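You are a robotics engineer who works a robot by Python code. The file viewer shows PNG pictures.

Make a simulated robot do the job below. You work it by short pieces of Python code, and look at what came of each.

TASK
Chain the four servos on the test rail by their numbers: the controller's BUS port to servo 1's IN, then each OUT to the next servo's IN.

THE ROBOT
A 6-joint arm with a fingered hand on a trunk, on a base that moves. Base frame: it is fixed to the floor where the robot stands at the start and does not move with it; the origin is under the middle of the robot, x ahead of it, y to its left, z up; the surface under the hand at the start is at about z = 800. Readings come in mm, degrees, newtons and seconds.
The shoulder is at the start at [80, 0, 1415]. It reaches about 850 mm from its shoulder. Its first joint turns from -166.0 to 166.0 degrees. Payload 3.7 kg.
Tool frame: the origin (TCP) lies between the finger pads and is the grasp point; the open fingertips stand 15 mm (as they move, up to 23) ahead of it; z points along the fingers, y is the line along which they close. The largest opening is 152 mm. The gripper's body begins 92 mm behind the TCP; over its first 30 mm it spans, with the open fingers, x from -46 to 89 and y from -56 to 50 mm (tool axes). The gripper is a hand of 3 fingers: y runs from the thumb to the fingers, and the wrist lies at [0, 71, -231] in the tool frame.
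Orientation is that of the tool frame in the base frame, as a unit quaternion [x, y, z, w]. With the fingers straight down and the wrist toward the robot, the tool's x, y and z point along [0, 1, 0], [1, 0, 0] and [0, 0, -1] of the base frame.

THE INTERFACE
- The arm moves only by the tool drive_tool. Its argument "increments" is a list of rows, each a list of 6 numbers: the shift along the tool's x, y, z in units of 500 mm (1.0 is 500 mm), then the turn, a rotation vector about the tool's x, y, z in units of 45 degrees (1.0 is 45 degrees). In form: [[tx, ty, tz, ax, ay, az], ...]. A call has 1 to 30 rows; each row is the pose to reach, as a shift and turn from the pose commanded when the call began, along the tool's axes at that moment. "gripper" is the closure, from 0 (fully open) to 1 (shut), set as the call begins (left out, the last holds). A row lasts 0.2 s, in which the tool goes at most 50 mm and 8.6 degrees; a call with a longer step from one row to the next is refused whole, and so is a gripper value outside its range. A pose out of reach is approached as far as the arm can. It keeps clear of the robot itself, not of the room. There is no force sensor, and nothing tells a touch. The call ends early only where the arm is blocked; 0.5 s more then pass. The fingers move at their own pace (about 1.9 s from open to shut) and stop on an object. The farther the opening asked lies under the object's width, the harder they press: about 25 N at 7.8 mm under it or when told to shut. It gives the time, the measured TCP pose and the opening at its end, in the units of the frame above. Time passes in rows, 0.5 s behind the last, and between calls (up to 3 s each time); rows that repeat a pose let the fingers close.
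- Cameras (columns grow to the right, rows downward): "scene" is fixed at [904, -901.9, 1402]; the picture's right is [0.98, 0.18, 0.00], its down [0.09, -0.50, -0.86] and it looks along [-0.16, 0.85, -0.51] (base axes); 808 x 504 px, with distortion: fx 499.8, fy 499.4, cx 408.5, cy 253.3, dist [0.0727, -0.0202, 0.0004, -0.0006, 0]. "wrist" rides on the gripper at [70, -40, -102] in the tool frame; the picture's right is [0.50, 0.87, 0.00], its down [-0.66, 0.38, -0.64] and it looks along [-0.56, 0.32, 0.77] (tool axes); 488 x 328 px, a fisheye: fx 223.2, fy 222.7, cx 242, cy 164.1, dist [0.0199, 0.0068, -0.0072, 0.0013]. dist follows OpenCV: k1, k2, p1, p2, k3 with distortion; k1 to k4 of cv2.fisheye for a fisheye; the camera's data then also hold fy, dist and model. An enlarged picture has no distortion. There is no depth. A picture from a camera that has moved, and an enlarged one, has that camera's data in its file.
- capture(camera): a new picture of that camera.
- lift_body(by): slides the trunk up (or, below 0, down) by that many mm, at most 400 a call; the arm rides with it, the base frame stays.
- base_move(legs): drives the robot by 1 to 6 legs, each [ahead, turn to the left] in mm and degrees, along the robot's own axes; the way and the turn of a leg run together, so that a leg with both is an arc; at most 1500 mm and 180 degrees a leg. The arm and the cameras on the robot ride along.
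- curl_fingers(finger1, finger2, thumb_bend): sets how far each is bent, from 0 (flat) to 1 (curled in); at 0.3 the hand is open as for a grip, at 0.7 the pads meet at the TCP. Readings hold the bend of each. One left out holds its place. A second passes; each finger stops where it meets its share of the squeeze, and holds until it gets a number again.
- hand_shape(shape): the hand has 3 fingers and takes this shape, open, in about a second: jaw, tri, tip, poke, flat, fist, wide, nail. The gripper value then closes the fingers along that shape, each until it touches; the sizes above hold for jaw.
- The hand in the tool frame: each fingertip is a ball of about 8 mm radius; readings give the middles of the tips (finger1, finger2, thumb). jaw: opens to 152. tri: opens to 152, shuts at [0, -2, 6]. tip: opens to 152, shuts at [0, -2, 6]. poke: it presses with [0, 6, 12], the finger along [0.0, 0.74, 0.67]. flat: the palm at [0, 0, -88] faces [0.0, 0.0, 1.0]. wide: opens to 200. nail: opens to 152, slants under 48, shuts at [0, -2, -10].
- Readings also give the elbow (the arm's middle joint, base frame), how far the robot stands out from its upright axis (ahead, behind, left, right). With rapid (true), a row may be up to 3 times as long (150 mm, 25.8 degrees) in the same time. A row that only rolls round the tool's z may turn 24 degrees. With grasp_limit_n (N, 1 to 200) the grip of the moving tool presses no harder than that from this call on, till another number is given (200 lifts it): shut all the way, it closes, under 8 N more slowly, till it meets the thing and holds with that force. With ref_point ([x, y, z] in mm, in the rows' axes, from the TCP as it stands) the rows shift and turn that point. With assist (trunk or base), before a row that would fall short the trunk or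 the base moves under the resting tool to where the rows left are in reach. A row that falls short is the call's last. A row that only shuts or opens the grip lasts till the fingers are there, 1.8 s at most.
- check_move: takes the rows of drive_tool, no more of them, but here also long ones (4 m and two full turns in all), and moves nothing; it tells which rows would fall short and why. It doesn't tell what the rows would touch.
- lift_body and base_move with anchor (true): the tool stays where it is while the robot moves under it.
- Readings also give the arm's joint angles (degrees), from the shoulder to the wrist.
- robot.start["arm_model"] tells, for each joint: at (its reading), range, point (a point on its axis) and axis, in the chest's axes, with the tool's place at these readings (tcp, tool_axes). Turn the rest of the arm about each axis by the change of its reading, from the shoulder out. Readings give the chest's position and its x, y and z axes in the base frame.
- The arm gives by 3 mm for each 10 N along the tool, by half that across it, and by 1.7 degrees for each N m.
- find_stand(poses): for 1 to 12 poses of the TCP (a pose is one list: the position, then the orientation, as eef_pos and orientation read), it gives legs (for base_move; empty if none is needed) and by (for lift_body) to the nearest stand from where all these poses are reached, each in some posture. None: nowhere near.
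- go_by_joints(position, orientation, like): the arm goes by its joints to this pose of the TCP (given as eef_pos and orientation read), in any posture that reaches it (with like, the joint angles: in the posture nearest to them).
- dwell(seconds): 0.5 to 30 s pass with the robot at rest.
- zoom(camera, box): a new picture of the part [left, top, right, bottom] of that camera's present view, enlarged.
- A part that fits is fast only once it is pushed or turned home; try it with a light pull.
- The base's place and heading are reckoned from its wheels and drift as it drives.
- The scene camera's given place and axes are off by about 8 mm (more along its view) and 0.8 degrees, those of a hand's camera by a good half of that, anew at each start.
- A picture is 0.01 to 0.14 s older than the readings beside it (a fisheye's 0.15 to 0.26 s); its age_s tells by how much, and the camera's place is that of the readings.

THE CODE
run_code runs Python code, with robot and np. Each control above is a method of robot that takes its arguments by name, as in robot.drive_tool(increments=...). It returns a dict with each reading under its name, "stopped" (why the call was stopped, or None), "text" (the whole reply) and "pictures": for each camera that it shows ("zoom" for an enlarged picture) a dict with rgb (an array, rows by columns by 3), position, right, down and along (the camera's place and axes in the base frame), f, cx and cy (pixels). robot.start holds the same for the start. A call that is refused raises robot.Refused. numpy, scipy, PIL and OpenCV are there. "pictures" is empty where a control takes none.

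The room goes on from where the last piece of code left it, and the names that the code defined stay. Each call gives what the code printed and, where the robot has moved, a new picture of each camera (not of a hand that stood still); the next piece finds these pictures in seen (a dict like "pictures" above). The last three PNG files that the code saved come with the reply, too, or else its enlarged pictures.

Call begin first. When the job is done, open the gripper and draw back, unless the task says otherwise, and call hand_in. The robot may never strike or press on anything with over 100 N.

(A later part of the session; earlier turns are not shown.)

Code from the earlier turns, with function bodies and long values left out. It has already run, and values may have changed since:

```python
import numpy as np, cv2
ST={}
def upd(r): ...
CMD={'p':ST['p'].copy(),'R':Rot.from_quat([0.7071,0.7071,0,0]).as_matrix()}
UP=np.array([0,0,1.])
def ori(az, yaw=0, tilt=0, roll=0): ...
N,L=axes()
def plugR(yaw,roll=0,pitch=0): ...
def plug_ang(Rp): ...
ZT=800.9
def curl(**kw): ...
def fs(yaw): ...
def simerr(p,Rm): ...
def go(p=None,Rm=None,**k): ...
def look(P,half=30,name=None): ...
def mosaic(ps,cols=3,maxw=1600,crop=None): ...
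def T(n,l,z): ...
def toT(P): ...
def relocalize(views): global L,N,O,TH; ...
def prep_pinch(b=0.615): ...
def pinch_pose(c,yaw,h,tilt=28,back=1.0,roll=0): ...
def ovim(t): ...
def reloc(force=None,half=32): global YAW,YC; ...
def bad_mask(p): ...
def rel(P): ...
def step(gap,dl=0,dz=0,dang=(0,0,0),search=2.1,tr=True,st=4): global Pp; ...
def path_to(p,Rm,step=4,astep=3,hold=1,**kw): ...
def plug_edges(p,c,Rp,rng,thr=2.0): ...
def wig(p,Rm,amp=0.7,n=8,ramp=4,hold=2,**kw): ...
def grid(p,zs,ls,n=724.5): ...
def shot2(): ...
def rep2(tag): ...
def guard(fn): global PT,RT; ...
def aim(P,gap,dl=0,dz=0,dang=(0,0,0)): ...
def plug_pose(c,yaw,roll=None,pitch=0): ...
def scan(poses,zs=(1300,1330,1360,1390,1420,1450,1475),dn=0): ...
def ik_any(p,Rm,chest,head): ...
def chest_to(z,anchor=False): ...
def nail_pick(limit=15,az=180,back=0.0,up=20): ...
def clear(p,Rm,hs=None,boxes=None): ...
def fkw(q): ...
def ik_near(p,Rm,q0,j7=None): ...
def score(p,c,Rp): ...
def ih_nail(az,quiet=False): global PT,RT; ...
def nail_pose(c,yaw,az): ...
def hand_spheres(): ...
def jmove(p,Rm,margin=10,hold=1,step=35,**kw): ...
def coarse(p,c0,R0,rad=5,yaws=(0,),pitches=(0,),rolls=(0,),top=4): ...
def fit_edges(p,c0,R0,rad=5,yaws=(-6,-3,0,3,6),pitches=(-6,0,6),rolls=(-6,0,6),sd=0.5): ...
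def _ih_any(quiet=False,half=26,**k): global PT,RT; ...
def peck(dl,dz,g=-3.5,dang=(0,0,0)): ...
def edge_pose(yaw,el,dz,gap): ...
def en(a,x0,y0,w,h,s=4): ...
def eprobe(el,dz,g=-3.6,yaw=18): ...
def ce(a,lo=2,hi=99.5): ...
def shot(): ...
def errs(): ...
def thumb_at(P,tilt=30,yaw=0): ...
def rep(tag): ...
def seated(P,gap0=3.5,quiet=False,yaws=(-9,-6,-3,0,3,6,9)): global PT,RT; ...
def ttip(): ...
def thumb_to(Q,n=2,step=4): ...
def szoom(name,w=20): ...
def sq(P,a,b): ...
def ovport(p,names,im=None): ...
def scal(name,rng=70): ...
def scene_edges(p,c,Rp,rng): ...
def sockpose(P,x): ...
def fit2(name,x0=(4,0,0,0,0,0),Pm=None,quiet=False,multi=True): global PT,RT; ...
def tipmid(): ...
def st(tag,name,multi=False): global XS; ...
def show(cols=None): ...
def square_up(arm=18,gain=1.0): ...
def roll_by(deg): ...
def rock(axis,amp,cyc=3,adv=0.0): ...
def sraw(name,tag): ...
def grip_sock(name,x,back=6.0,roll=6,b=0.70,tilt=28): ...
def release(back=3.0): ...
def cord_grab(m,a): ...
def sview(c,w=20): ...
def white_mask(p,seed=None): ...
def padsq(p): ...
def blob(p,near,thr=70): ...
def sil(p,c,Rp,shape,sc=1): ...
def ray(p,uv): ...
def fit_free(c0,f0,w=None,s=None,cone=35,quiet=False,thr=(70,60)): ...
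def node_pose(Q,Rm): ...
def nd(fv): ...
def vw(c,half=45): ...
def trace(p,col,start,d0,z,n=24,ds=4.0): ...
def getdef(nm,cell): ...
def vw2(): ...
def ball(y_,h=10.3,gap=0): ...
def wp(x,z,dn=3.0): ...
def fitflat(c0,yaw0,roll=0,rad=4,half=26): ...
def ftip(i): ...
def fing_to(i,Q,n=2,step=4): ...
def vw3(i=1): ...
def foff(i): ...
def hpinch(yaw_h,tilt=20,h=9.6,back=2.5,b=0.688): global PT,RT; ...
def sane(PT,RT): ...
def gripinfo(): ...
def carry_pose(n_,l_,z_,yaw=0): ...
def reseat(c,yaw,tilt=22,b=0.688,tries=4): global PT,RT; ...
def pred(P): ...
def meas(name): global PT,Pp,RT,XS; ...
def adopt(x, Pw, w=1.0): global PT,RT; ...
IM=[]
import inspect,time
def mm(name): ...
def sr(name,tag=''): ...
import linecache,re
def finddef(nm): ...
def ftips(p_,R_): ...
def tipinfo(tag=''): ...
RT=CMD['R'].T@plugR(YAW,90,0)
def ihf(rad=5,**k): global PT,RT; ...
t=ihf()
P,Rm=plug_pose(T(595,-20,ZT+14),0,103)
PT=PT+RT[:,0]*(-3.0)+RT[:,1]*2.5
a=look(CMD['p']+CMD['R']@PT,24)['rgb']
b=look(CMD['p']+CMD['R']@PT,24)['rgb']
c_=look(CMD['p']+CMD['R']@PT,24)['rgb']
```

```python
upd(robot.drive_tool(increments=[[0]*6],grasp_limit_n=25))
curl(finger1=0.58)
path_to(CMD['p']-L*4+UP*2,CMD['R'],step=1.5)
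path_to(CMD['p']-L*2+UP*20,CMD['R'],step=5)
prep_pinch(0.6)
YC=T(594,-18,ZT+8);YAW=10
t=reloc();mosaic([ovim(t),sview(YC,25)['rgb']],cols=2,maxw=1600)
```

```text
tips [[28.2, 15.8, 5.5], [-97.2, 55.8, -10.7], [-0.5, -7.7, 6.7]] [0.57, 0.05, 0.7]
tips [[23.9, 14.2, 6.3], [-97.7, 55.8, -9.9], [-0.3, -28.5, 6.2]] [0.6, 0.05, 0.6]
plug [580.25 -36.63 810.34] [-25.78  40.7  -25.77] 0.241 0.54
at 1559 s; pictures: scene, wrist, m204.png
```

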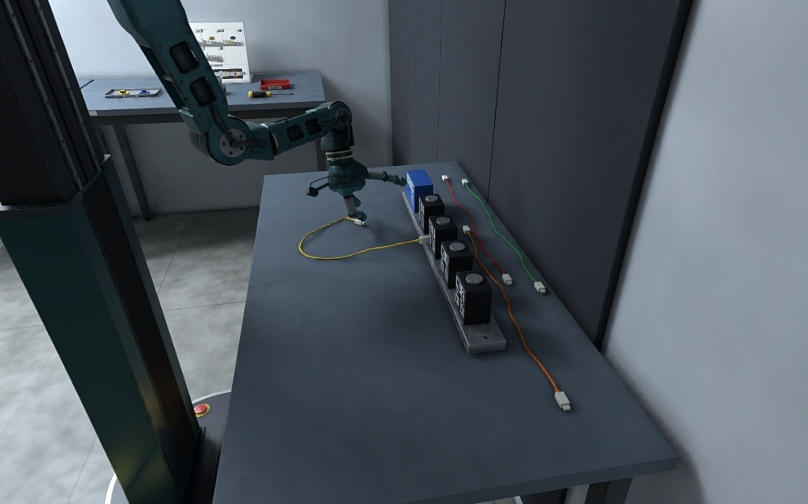

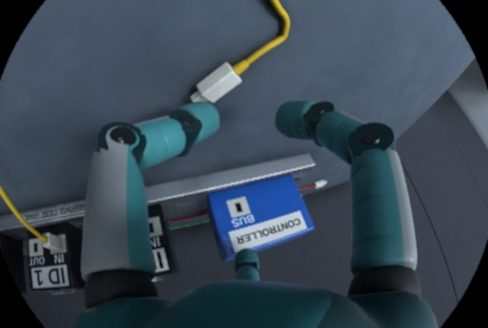

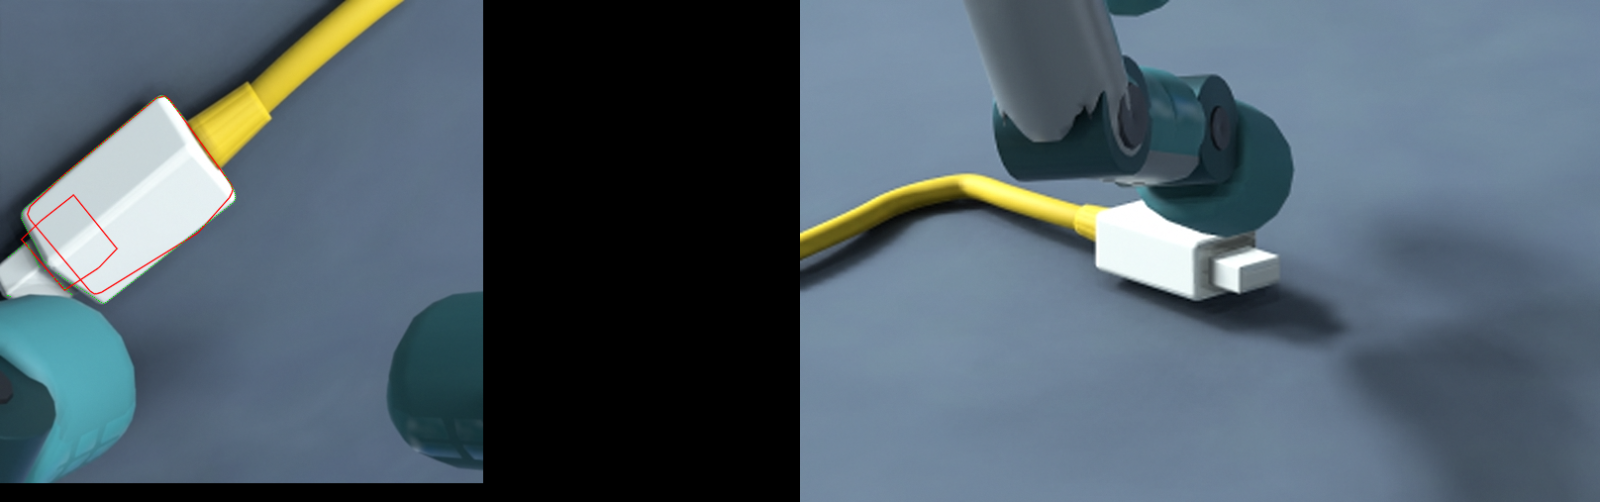

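```python
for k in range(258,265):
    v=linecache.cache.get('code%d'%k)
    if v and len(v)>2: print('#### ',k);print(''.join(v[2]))
for nm in['hand_spheres','clear','fing_to','thumb_to','ftip','sview','vw']:
    r=finddef(nm);print(r[1] if r else None)
```

```text
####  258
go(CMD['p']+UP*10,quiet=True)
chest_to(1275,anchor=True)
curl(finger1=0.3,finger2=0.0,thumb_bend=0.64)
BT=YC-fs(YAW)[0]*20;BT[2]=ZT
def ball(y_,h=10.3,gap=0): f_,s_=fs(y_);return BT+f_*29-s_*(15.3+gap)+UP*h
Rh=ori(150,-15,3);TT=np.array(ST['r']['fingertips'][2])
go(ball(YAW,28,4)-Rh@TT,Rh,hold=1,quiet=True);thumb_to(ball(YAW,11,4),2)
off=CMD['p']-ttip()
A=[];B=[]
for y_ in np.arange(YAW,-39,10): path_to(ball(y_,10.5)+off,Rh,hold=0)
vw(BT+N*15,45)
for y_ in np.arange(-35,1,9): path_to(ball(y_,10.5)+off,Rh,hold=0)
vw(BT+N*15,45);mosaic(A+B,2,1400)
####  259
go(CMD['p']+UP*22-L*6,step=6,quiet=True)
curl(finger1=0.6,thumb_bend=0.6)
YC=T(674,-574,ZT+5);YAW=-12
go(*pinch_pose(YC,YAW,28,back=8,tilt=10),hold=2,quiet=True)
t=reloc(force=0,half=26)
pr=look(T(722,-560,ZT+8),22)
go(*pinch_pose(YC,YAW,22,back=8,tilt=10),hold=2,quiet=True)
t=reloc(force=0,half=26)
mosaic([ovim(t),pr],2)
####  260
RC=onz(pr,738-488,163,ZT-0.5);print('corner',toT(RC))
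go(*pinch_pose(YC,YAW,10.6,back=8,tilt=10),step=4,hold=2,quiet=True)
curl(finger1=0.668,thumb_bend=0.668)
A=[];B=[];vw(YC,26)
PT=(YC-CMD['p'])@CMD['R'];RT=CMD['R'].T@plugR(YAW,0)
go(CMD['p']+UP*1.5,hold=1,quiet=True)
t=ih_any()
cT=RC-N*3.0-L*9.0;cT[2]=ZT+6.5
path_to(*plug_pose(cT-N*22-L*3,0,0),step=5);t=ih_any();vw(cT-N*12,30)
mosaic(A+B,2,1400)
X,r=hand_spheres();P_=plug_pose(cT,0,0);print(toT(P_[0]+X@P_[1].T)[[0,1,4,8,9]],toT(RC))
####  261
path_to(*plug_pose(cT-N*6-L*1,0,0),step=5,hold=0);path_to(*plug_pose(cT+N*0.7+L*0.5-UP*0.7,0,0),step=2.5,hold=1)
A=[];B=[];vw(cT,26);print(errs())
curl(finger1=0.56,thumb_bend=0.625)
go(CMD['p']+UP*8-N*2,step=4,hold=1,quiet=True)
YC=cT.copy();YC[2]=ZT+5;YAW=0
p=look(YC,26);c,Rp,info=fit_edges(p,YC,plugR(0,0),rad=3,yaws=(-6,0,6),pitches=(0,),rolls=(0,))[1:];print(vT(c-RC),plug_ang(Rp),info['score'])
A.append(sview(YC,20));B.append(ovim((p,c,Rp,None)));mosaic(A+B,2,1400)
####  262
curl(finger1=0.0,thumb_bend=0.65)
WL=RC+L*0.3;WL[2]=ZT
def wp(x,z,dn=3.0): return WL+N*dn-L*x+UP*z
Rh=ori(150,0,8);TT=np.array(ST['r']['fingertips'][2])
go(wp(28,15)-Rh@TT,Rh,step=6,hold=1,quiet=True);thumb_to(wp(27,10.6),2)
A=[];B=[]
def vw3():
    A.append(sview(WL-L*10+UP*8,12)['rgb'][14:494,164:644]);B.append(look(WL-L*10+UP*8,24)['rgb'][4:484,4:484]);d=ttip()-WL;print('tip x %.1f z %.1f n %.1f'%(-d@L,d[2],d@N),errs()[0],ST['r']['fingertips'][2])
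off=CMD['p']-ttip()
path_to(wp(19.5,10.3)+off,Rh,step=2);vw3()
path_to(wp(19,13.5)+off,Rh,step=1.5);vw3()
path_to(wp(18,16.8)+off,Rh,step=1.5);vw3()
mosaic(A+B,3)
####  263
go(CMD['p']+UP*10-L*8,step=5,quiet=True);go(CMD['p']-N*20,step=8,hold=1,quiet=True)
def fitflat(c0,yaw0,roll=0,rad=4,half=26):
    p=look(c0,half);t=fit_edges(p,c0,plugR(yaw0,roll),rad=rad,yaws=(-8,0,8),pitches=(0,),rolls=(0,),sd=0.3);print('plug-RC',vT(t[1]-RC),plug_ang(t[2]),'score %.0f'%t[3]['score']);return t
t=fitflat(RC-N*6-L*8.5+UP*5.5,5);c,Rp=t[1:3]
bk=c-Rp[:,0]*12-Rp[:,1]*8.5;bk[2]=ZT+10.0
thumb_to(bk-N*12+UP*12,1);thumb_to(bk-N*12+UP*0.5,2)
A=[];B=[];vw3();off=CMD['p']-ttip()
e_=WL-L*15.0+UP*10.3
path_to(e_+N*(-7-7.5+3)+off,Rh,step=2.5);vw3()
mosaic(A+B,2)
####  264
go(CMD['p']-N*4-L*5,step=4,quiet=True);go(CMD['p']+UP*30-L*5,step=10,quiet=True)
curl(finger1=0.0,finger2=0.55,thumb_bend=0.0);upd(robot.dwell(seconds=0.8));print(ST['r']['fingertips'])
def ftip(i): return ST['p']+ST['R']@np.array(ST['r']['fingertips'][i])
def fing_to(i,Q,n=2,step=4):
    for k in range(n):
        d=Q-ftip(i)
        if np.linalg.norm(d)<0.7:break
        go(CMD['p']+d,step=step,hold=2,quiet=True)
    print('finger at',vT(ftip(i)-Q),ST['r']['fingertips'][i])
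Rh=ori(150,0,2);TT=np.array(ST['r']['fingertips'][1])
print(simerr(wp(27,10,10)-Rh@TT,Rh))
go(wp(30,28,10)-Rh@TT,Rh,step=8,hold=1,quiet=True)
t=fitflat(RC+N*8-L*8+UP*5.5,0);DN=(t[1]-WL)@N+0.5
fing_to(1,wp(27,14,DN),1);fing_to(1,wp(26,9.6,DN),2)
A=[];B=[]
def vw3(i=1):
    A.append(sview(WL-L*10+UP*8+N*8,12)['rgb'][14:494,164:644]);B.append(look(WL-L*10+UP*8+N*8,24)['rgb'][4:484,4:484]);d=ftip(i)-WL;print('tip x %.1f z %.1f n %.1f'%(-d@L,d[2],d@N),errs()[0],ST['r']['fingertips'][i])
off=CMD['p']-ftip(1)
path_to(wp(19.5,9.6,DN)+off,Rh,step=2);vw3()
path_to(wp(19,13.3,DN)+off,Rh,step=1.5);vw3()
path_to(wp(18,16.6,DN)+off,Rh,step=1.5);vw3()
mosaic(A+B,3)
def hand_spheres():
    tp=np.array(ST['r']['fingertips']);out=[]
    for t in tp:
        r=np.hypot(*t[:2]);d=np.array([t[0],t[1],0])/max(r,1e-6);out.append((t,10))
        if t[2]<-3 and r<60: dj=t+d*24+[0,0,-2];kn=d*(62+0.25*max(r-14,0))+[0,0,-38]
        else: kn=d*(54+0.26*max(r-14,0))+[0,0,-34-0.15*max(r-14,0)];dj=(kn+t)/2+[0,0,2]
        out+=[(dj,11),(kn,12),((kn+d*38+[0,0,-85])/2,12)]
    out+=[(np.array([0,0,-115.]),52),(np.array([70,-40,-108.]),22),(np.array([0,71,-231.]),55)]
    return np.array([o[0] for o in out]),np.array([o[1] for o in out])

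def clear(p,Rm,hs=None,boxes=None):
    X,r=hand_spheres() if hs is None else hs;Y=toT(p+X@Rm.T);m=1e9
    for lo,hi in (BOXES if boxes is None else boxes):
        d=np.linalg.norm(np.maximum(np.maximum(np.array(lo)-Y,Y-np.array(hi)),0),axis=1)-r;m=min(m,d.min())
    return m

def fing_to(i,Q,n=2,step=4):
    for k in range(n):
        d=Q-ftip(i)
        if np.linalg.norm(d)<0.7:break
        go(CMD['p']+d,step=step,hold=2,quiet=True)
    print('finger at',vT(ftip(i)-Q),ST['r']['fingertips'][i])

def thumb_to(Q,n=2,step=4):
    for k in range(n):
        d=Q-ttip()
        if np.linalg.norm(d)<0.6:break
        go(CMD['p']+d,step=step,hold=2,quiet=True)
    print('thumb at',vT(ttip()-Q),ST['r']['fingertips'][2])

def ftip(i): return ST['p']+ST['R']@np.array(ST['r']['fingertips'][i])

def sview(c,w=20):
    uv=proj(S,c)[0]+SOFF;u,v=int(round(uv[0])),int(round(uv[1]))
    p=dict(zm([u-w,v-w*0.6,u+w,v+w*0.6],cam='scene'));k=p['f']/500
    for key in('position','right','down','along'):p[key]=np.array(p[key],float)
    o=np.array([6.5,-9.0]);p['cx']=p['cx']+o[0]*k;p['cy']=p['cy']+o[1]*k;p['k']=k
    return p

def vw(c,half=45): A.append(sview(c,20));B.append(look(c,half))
at 1559 s; pictures: none, as the robot has not moved
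```

```python
ks=[int(k[4:]) for k,v in linecache.cache.items() if k.startswith('code') and len(v)>2 and "'1IN'" in ''.join(v[2]) and int(k[4:])<277];print(ks)
r=finddef('grip_sock');print(r[0])
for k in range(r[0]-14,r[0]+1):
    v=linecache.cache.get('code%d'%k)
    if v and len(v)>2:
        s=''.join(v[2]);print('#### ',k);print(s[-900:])
```

```text
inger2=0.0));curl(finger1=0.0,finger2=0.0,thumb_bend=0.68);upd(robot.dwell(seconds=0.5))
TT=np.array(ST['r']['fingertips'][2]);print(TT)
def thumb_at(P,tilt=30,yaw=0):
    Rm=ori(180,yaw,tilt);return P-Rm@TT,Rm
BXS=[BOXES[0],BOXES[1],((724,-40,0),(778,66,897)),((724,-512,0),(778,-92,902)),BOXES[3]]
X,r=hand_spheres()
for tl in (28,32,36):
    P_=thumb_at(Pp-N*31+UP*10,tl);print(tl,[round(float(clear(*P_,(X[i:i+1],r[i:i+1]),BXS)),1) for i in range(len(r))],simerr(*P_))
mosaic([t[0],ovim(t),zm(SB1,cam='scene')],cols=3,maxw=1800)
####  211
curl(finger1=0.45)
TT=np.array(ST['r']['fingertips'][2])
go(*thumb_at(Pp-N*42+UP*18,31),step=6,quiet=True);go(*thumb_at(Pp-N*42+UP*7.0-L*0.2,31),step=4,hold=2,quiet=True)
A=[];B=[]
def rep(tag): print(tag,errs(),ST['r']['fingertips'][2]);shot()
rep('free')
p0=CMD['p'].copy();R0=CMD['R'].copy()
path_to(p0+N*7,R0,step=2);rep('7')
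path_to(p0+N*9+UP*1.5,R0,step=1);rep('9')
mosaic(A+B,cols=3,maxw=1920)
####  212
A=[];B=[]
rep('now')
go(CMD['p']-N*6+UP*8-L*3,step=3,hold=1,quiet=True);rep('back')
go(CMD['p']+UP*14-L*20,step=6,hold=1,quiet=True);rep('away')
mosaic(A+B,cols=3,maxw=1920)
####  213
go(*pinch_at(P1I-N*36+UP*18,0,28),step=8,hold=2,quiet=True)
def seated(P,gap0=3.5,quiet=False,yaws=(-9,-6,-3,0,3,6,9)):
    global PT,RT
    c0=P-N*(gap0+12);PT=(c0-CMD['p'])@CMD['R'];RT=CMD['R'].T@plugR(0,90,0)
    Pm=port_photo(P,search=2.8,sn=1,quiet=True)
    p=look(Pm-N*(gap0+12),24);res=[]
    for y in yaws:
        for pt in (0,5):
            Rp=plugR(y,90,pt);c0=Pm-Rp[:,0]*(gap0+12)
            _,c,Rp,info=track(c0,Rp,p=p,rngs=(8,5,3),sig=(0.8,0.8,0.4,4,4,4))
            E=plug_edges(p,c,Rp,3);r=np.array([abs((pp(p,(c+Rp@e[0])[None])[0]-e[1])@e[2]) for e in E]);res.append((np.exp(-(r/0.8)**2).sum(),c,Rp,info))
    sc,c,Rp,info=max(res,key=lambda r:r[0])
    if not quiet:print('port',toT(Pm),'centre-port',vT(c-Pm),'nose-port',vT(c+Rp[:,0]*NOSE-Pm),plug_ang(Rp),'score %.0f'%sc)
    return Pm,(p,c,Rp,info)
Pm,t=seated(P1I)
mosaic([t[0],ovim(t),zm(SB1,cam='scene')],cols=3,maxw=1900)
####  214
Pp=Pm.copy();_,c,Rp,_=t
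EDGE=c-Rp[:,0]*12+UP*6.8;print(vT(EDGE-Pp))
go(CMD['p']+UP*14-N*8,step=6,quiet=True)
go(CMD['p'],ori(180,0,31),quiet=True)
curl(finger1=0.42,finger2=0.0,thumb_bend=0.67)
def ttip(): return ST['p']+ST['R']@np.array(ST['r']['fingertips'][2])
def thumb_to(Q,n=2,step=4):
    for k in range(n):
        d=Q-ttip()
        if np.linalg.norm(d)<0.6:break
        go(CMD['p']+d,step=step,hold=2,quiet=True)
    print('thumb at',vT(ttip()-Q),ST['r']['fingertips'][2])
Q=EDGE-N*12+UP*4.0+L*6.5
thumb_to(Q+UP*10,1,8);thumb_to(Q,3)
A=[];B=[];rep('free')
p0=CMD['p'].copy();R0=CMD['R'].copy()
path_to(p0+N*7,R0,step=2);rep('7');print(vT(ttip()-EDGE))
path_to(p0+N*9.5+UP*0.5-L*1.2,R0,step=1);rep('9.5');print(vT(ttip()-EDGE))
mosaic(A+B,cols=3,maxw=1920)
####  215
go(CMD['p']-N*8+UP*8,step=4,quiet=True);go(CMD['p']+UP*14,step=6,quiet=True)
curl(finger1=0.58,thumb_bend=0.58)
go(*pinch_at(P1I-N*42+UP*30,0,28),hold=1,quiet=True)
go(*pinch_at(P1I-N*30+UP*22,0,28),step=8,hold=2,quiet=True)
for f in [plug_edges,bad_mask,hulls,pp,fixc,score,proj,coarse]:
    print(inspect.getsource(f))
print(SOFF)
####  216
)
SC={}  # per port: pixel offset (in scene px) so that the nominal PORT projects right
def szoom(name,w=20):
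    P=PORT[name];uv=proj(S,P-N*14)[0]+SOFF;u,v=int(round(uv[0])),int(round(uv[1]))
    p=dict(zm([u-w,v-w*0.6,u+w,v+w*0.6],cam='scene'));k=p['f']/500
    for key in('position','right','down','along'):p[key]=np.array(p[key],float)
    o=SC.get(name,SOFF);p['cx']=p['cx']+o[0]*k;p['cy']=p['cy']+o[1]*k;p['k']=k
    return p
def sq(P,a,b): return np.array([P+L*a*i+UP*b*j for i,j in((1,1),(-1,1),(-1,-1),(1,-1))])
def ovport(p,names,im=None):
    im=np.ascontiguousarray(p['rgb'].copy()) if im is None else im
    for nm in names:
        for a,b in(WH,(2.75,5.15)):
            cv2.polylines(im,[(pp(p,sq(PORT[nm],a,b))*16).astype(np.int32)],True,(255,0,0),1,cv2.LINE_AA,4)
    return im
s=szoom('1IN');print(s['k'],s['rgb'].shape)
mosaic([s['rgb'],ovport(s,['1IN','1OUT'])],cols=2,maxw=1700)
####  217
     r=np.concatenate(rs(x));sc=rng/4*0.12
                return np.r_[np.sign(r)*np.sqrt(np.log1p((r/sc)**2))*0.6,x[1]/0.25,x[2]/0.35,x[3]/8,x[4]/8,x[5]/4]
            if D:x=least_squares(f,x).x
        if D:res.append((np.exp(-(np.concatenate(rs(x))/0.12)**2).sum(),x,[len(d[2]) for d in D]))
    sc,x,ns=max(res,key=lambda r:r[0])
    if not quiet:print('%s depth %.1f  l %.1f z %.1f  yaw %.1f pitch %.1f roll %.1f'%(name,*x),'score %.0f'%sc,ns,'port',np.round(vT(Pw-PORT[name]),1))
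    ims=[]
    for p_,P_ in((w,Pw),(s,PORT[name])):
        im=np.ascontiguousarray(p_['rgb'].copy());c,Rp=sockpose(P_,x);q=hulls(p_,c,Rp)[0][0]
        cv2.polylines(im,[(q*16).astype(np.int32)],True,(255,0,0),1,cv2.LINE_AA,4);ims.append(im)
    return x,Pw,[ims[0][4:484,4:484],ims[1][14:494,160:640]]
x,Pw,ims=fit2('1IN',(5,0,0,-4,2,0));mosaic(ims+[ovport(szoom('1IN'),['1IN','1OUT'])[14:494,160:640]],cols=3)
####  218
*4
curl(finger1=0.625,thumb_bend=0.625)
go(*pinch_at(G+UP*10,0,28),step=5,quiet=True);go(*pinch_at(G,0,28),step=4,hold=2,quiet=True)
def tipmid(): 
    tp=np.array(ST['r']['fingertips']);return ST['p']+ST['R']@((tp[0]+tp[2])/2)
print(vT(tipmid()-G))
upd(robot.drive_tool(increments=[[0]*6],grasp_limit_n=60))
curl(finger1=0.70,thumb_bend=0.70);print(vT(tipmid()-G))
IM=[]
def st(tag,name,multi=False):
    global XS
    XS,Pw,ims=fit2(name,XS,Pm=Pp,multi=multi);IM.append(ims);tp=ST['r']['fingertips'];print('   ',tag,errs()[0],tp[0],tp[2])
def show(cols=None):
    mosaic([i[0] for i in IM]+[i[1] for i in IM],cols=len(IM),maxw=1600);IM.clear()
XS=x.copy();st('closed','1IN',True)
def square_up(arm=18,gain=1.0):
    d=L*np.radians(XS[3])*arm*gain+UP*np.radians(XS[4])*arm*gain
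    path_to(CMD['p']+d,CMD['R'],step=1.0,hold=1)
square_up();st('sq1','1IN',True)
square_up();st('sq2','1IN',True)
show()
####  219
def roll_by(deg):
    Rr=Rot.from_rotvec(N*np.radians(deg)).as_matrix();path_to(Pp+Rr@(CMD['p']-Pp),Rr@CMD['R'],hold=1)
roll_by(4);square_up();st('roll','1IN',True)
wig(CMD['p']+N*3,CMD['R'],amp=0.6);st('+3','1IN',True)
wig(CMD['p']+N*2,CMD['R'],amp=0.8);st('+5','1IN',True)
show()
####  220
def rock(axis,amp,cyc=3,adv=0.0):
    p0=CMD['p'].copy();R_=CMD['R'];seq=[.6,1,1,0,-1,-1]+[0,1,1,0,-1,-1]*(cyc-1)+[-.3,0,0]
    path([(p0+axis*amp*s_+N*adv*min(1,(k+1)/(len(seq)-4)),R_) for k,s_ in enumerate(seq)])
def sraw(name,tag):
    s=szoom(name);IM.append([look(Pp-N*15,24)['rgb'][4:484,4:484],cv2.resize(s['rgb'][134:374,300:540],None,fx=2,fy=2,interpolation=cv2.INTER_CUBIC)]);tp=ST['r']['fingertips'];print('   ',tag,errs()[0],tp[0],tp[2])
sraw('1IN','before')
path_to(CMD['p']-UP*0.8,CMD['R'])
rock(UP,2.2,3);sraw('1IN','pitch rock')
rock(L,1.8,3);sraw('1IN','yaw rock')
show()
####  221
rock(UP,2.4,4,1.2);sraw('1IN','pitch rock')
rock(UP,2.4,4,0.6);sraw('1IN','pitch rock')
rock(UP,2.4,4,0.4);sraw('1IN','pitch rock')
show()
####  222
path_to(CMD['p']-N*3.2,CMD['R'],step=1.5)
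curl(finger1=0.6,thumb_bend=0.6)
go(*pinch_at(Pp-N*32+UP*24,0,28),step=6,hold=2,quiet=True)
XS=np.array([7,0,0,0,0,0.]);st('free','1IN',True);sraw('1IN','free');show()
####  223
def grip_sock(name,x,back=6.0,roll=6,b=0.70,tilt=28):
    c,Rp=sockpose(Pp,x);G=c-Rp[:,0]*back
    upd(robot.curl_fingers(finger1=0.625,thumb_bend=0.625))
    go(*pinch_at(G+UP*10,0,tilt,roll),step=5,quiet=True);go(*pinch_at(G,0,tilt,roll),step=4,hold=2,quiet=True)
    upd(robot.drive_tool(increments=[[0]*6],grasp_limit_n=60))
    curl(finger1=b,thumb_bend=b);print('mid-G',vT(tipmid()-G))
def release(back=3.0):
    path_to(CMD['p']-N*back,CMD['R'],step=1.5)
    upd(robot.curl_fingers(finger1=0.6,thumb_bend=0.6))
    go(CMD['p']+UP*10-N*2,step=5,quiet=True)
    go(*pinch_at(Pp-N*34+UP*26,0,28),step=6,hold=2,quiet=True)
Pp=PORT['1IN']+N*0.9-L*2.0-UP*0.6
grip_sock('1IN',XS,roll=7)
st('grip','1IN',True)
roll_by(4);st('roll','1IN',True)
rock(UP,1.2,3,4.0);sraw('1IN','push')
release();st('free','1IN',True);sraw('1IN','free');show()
at 1559 s; pictures: none, as the robot has not moved
```

```python
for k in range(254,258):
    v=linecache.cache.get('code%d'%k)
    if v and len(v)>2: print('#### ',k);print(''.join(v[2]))
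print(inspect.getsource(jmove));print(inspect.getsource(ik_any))
YC=T(582,-36,ZT+5);YAW=-45
go(CMD['p']+UP*6-L*14,step=6,hold=1,quiet=True)
t=reloc(force=0,half=40);mosaic([ovim(t)],cols=1)
for az in(180,240,120):
    print(az);scan([(YC,ori(az,YAW,0)),(YC+UP*50,ori(az,YAW,0)),(T(600,-250,850),ori(az,-10,0)),(T(620,-450,850),ori(az,-10,0)),(T(674,-574,ZT),ori(az,0,0))],zs=(1275,1350,1400,1428,1460))
```

```text
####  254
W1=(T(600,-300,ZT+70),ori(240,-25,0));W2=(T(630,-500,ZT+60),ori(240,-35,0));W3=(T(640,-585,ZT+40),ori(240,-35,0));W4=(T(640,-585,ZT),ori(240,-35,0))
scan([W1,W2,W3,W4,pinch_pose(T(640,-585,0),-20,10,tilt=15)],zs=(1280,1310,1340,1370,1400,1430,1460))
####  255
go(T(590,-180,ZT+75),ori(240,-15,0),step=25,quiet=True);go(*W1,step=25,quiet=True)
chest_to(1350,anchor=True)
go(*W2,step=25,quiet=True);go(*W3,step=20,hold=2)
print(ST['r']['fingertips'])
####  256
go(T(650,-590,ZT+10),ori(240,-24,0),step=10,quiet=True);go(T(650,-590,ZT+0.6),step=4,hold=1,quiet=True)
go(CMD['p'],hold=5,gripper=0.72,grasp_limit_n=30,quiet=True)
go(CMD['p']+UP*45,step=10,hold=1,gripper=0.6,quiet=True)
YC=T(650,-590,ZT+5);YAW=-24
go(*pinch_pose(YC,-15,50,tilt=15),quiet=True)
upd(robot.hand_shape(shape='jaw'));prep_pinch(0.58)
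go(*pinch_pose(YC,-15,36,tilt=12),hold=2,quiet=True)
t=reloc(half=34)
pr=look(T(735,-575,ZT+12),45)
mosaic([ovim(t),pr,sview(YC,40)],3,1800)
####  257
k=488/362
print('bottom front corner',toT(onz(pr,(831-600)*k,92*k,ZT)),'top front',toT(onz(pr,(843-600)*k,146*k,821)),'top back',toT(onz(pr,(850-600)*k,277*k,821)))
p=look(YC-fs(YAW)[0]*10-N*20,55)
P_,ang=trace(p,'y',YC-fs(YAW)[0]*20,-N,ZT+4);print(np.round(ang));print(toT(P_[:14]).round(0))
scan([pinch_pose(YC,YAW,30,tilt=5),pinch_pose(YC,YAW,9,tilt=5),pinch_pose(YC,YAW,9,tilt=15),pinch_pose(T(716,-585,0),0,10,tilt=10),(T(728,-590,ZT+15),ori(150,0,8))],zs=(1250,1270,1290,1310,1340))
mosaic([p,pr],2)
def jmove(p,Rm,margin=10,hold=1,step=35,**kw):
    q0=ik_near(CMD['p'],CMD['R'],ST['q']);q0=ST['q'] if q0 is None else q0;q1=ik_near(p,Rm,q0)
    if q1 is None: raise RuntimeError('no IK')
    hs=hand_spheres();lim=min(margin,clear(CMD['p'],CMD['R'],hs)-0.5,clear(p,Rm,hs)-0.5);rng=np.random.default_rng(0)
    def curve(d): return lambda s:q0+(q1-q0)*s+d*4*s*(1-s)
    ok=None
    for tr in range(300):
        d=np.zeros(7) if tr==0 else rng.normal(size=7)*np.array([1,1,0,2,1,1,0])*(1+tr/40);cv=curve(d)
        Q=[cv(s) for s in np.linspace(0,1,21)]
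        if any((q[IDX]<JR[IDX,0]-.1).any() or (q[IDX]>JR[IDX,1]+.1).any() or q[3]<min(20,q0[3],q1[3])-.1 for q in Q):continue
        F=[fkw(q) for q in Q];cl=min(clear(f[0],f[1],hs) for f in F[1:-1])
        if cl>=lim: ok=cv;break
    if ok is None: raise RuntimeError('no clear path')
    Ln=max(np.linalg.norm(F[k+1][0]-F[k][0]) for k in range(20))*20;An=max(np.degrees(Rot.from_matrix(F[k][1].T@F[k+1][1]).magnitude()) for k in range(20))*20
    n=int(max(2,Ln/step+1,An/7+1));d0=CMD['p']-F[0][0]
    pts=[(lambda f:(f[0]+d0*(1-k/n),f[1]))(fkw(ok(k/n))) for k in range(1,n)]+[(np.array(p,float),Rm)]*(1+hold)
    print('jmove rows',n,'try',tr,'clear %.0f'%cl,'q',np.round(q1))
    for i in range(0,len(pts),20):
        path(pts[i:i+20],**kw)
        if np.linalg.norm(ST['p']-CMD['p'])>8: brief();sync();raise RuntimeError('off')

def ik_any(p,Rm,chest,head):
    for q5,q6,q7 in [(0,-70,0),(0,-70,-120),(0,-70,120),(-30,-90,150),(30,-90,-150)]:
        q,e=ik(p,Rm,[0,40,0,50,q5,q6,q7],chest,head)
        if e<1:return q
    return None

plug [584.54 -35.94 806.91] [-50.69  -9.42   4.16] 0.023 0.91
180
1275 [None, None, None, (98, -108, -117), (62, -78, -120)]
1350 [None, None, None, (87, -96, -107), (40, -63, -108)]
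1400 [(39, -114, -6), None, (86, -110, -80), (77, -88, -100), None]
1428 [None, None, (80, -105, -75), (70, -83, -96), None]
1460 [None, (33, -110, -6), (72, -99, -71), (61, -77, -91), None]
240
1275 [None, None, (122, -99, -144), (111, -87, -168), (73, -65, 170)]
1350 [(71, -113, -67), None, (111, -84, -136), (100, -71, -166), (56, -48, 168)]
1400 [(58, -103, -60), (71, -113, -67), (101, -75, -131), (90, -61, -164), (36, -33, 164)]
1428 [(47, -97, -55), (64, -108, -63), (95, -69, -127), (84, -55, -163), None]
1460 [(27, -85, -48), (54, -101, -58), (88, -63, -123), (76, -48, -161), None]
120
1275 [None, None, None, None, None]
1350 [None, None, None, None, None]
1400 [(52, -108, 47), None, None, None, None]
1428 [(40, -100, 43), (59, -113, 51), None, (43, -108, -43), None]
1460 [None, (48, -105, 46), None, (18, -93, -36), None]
at 1560 s; pictures: scene, wrist, m205.png
```

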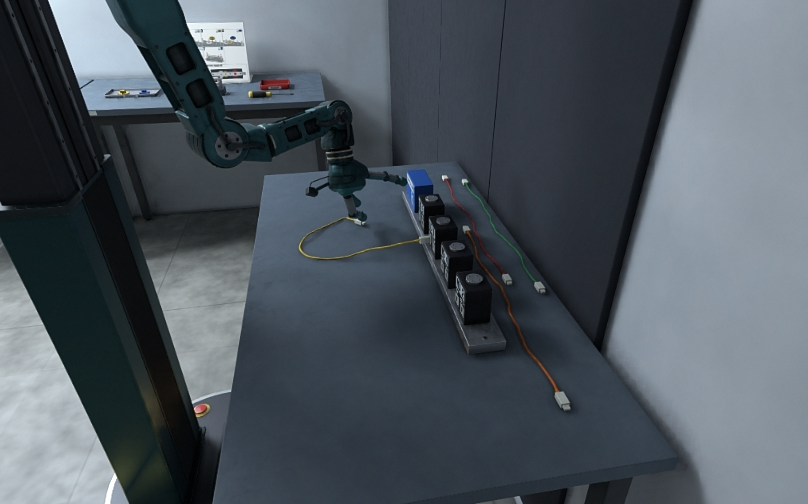

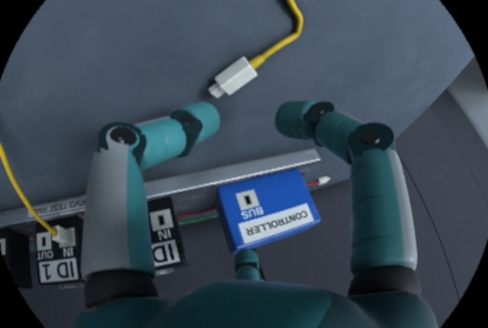

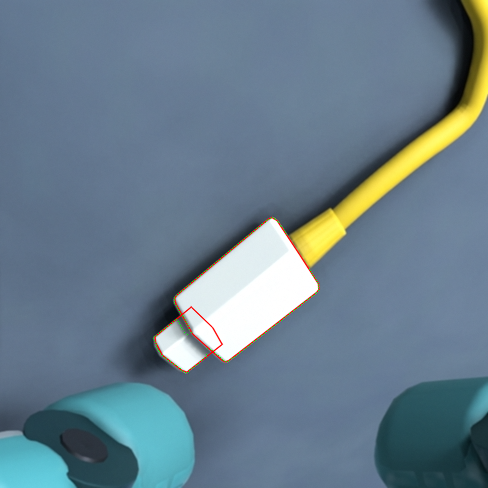

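```python
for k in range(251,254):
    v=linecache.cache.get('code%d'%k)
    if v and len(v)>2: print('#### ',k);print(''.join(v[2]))
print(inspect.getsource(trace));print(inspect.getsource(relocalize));print(finddef('scal'))
```

```text
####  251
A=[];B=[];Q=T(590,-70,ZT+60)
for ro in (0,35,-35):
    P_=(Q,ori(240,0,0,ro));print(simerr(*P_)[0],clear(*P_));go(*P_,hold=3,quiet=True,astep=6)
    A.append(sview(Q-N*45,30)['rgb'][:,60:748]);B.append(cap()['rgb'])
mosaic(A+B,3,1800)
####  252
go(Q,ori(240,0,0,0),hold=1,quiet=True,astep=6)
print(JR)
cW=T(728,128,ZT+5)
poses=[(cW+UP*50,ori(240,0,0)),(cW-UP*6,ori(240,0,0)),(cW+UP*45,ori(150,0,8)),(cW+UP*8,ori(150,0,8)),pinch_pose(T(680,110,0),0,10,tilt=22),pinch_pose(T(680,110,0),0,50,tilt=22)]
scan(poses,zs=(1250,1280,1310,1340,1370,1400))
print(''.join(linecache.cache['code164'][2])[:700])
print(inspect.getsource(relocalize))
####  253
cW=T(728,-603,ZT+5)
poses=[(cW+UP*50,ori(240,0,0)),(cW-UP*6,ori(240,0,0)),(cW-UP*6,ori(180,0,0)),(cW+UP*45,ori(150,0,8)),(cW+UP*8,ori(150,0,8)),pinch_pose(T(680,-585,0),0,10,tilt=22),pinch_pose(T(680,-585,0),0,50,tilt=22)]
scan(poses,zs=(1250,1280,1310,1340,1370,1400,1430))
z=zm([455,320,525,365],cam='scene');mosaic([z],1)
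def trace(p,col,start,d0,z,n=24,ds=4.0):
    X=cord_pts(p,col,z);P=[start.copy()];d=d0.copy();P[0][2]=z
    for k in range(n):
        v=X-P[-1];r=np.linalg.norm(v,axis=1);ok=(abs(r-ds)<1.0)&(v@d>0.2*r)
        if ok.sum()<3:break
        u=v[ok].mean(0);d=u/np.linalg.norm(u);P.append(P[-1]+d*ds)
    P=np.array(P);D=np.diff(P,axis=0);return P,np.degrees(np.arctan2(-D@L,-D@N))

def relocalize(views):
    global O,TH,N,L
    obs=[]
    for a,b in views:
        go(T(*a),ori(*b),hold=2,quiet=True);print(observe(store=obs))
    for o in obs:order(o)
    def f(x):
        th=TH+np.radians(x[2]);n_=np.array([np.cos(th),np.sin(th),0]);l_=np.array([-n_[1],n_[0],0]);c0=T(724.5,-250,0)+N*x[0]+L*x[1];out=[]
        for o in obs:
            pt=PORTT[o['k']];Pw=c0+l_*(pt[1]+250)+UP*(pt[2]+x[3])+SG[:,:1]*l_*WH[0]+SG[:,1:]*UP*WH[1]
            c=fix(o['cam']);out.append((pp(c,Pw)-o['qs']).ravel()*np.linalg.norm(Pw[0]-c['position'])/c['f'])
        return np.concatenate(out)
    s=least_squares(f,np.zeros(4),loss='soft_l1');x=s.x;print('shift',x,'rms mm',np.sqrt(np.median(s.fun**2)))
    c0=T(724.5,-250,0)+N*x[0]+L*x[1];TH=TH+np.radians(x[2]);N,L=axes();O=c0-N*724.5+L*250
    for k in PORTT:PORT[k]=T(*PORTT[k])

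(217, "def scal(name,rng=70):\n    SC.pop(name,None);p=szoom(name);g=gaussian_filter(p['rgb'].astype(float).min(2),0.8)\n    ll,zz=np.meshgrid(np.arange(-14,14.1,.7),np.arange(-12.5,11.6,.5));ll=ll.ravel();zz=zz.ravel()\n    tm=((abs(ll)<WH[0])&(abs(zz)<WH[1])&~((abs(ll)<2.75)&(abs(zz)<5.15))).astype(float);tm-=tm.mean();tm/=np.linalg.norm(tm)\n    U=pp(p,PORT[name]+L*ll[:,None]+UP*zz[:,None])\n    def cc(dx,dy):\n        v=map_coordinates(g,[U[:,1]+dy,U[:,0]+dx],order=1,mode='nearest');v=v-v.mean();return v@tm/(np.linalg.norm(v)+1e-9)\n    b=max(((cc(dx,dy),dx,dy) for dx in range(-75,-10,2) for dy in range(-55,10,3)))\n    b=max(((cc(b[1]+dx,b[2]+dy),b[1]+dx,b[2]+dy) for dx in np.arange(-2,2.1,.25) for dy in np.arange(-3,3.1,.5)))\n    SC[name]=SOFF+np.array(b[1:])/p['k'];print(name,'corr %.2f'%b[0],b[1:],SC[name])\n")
at 1560 s; pictures: none, as the robot has not moved
```

```python
SINGLE={180:270,240:150,300:30,0:270,60:150,120:30}
def npick(az=240,limit=15,up=20,hs=(50,32),back=0.0,shape=True):
    global NOFF
    if shape: upd(robot.hand_shape(shape='nail'))
    for k,h in enumerate(hs):
        go(YC+UP*h,ori(az,YAW,0),hold=8 if k==0 else 2,quiet=True,**(dict(gripper=0.72,grasp_limit_n=30) if k==0 else {}))
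        t=reloc(force=0,half=34)
    Rm=ori(az,YAW,0);a=np.radians(SINGLE[az]);NOFF=4.6*np.array([np.cos(a),np.sin(a),0]);G=YC-Rm@NOFF-fs(YAW)[0]*back;G[2]=ZT-1.0
    go(G+UP*12,Rm,step=10,quiet=True);go(G,Rm,step=4,hold=1,quiet=True)
    r=go(G,Rm,hold=8,gripper=1.0,grasp_limit_n=limit,quiet=True)
    r=go(G+UP*up,Rm,step=6,hold=1,quiet=True);print(r['fingertips'],r['opening'])
    return t
curl(finger1=0.5,finger2=0.5,thumb_bend=0.5)
go(CMD['p']+UP*15,quiet=True)
jmove(YC+UP*50,ori(240,YAW,0))
t=npick(240)
mosaic([ovim(t),look(CMD['p'],30),sview(CMD['p'],25)],3,1600)
```

```text
tips [[40.0, 22.5, 6.5], [-54.1, 31.3, 10.0], [0.0, -46.6, 6.1]] [0.5, 0.41, 0.5]
jmove rows 7 try 0 clear 26 q [ -41.   24.    0.   65.  -35. -109.  -64.]
plug [583.21 -35.32 806.74] [-50.64  -2.96   4.13] 0.025 0.86
plug [583.12 -34.93 806.53] [-50.06   0.96   3.28] 0.025 0.86
[[11.5, 7.9, -10.5], [-14.8, 8.3, -11.2], [-0.8, -15.5, -11.6]] 17.4
at 1577 s; pictures: scene, wrist, m206.png
```

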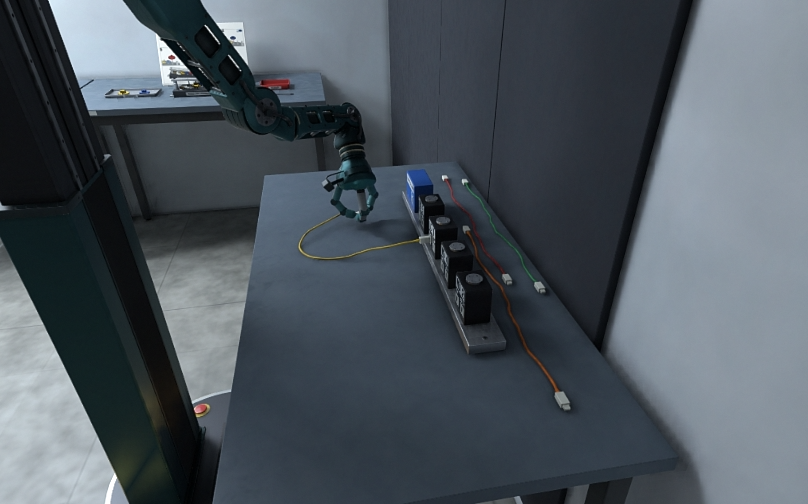

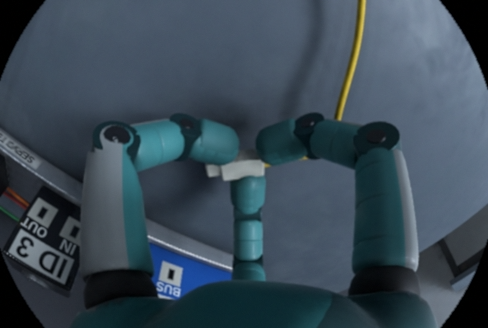

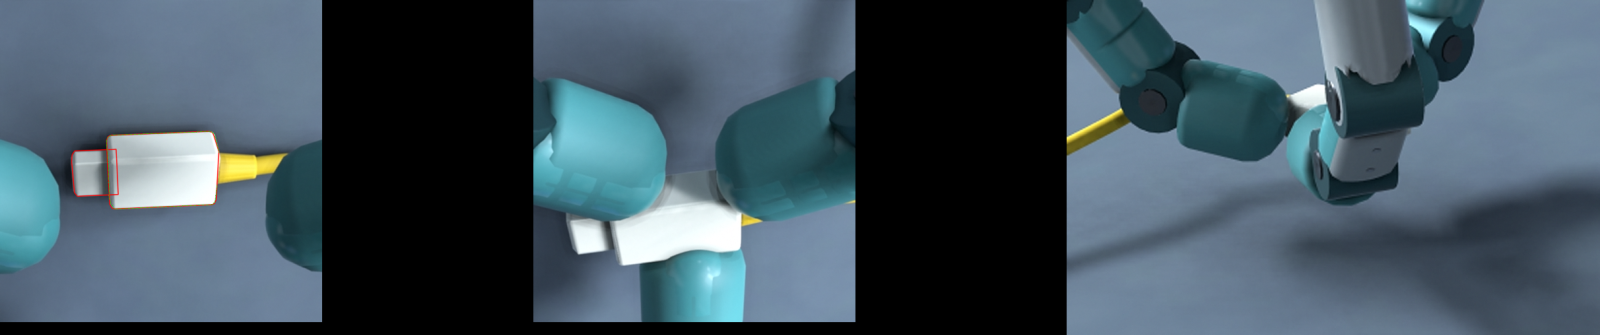

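```python
go(T(585,-100,ZT+45),ori(240,-30,0),step=20,quiet=True)
go(T(590,-180,ZT+65),ori(240,-20,0),step=25,quiet=True);go(T(600,-300,ZT+60),ori(240,-25,0),step=25,quiet=True)
chest_to(1330,anchor=True)
go(T(630,-500,ZT+45),ori(240,-30,0),step=25,quiet=True)
go(T(655,-580,ZT+20),ori(240,-15,0),step=20,hold=2,quiet=True);print(ST['r']['fingertips'])
mosaic([look(CMD['p'],30),sview(CMD['p'],25)],2,1600)
```

```text
tcp(T) [ 600.28 -299.73  862.3 ] err [0.28 0.27 1.4 ] 0.33 deg q [  -1.     5.1    0.   114.3  -32.3  -93.4 -133.6] open 13.3
chest [ 251.7 -167.3 1331.5]
[[9.2, 5.1, -9.2], [-15.2, 9.1, -9.5], [0.0, -12.9, -12.2]]
at 1588 s; pictures: scene, wrist, m207.png
```

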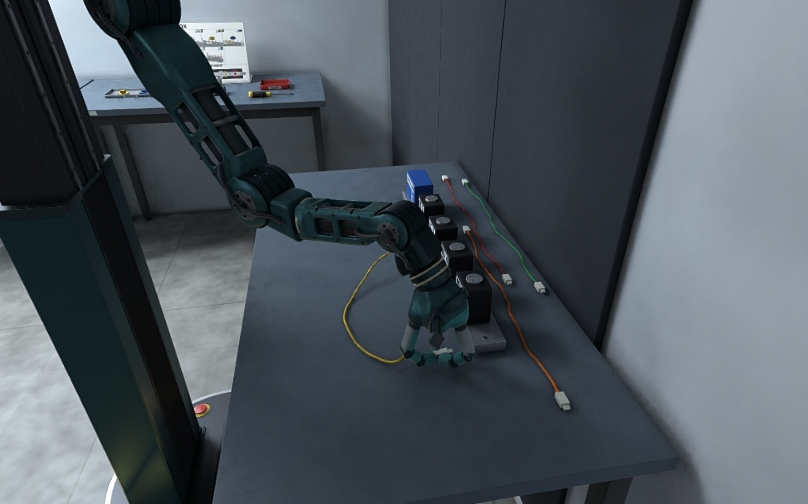

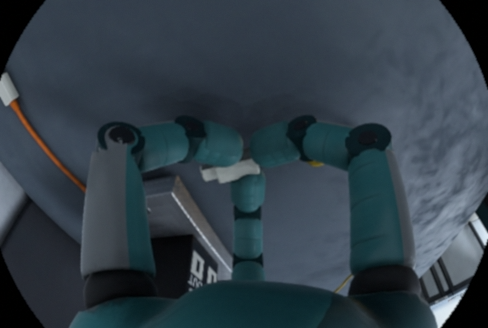

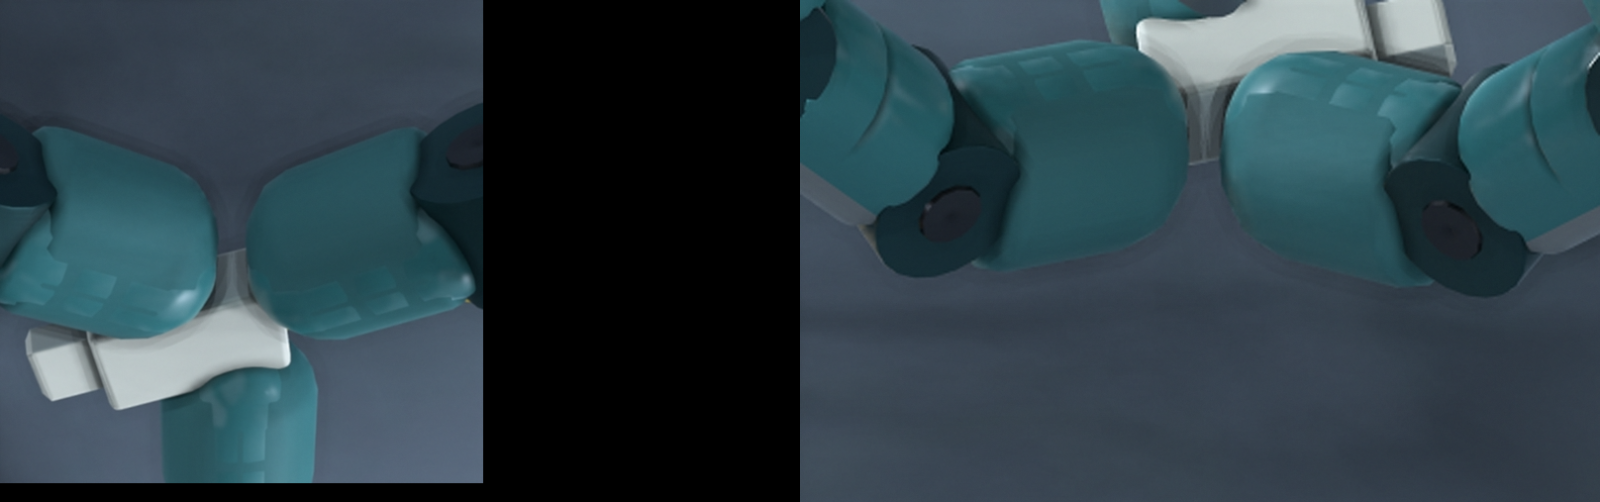

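```python
c0=CMD['p']+UP*11+fs(-15)[0]*5+fs(-15)[1]*3
w=look(c0,36);s=sview(c0,22)
res=[]
for ro in(60,90,120):
  for pt in(-10,10,30):
    try:
        t=fit_edges(w,c0,plugR(-20,ro,pt),rad=6,yaws=(-10,0,10),pitches=(0,),rolls=(0,),sd=0.3);res.append(t)
    except Exception as e: pass
res.sort(key=lambda t:-t[3]['score'])
for t in res[:4]:print(toT(t[1]),plug_ang(t[2]),t[3]['score'])
t=res[0];mosaic([ovim(t),ovim((s,t[1],t[2],None))],2,1600)
```

```text
[ 661.7  -576.79  833.37] [-15.45 122.18  21.58] 64.16703516253887
[ 662.51 -578.14  832.47] [-25.49  67.71  29.71] 61.79323864959098
[ 662.25 -576.87  833.44] [ -6.75 118.28  12.15] 60.36407580014414
[ 662.05 -578.05  832.37] [-18.14  88.25  23.94] 60.008335830216375
at 1588 s; pictures: m208.png
```

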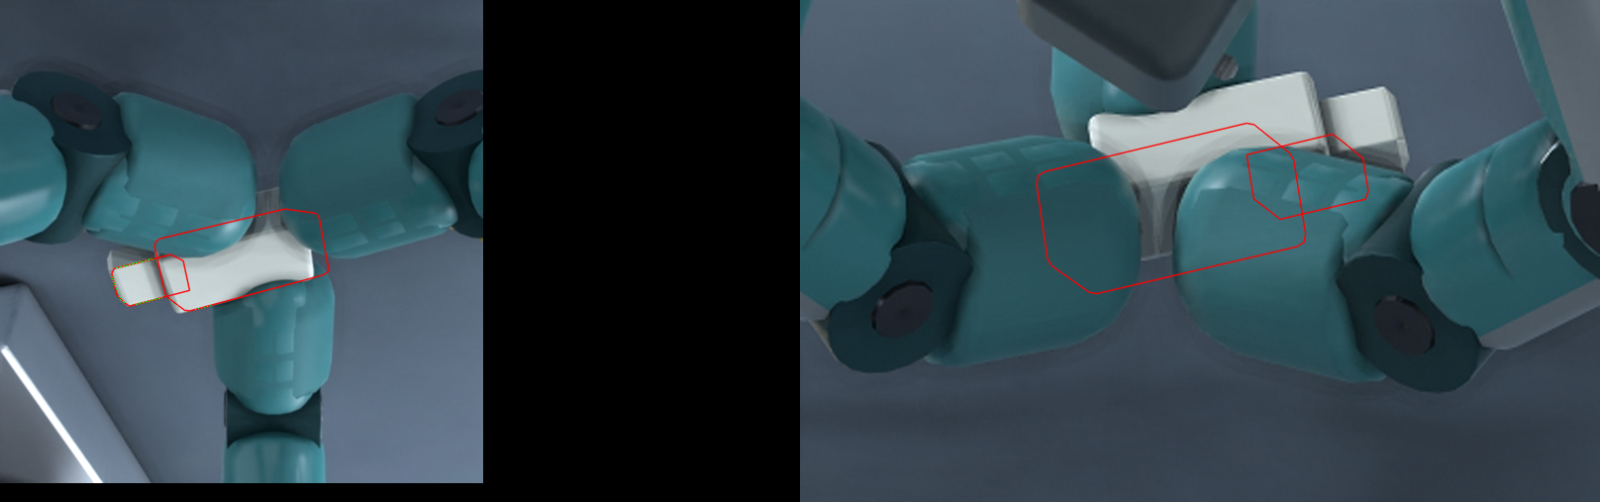

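```python
go(T(655,-580,ZT+0.6),step=4,hold=1,quiet=True)
go(CMD['p'],hold=5,gripper=0.72,grasp_limit_n=30,quiet=True)
go(CMD['p']+UP*45,step=10,hold=1,gripper=0.6,quiet=True)
YC=T(660,-578,ZT+5);YAW=-18
t=reloc(half=40);mosaic([ovim(t),sview(YC,40)],2,1600)
```

```text
Traceback (most recent call last):
  File "code321", line 3, in <module>
    go(CMD['p']+UP*45,step=10,hold=1,gripper=0.6,quiet=True)
    ~~^^^^^^^^^^^^^^^^^^^^^^^^^^^^^^^^^^^^^^^^^^^^^^^^^^^^^^
  File "code27", line 12, in go
    if w>1: raise RuntimeError('not reachable in sim %.1f %s'%(w,q))
            ^^^^^^^^^^^^^^^^^^^^^^^^^^^^^^^^^^^^^^^^^^^^^^^^^^^^^^^^
RuntimeError: not reachable in sim 2.3 [  38.09   28.17    0.     75.87   -5.42  -64.35 -172.  ]
at 1592 s; pictures: scene, wrist
```

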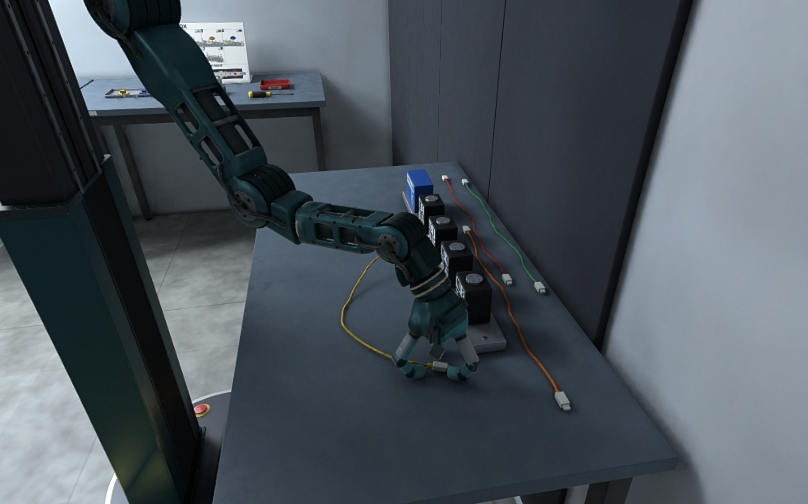

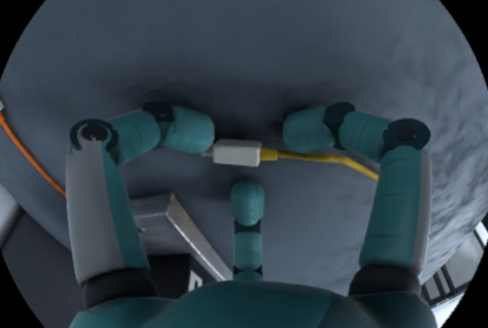

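```python
go(CMD['p']+UP*10,ori(240,-18,0),step=10,quiet=True);go(CMD['p']+UP*35,ori(240,-25,0),step=10,hold=1,gripper=0.6,quiet=True)
YC=T(660,-578,ZT+5);YAW=-16
go(*pinch_pose(YC,-15,50,tilt=15),quiet=True)
upd(robot.hand_shape(shape='jaw'));prep_pinch(0.6)
chest_to(1275,anchor=True)
t=reloc(force=0,half=34)
go(*pinch_pose(YC,YAW,24,back=8,tilt=10),hold=2,quiet=True)
t=reloc(force=0,half=26);mosaic([ovim(t),sview(YC,40)],2,1600)
```

```text
tips [[24.1, 14.9, 5.7], [-100.9, 57.8, -13.1], [-0.8, -28.4, 6.2]] [0.6, 0.0, 0.6]
tcp(T) [ 665.89 -578.48  859.5 ] err [0.44 0.96 0.3 ] 0.19 deg q [  33.1   36.7    0.    76.1  -35.9 -105.   -85.5] open 32.3
chest [ 252.2 -167.7 1275.2]
plug [ 661.05 -583.47  805.35] [-8.52 -2.18 10.17] 1.266 0.25
plug [ 661.49 -581.98  804.55] [-24.01   9.56   8.21] 1.0 0.28
at 1603 s; pictures: scene, wrist, m209.png
```

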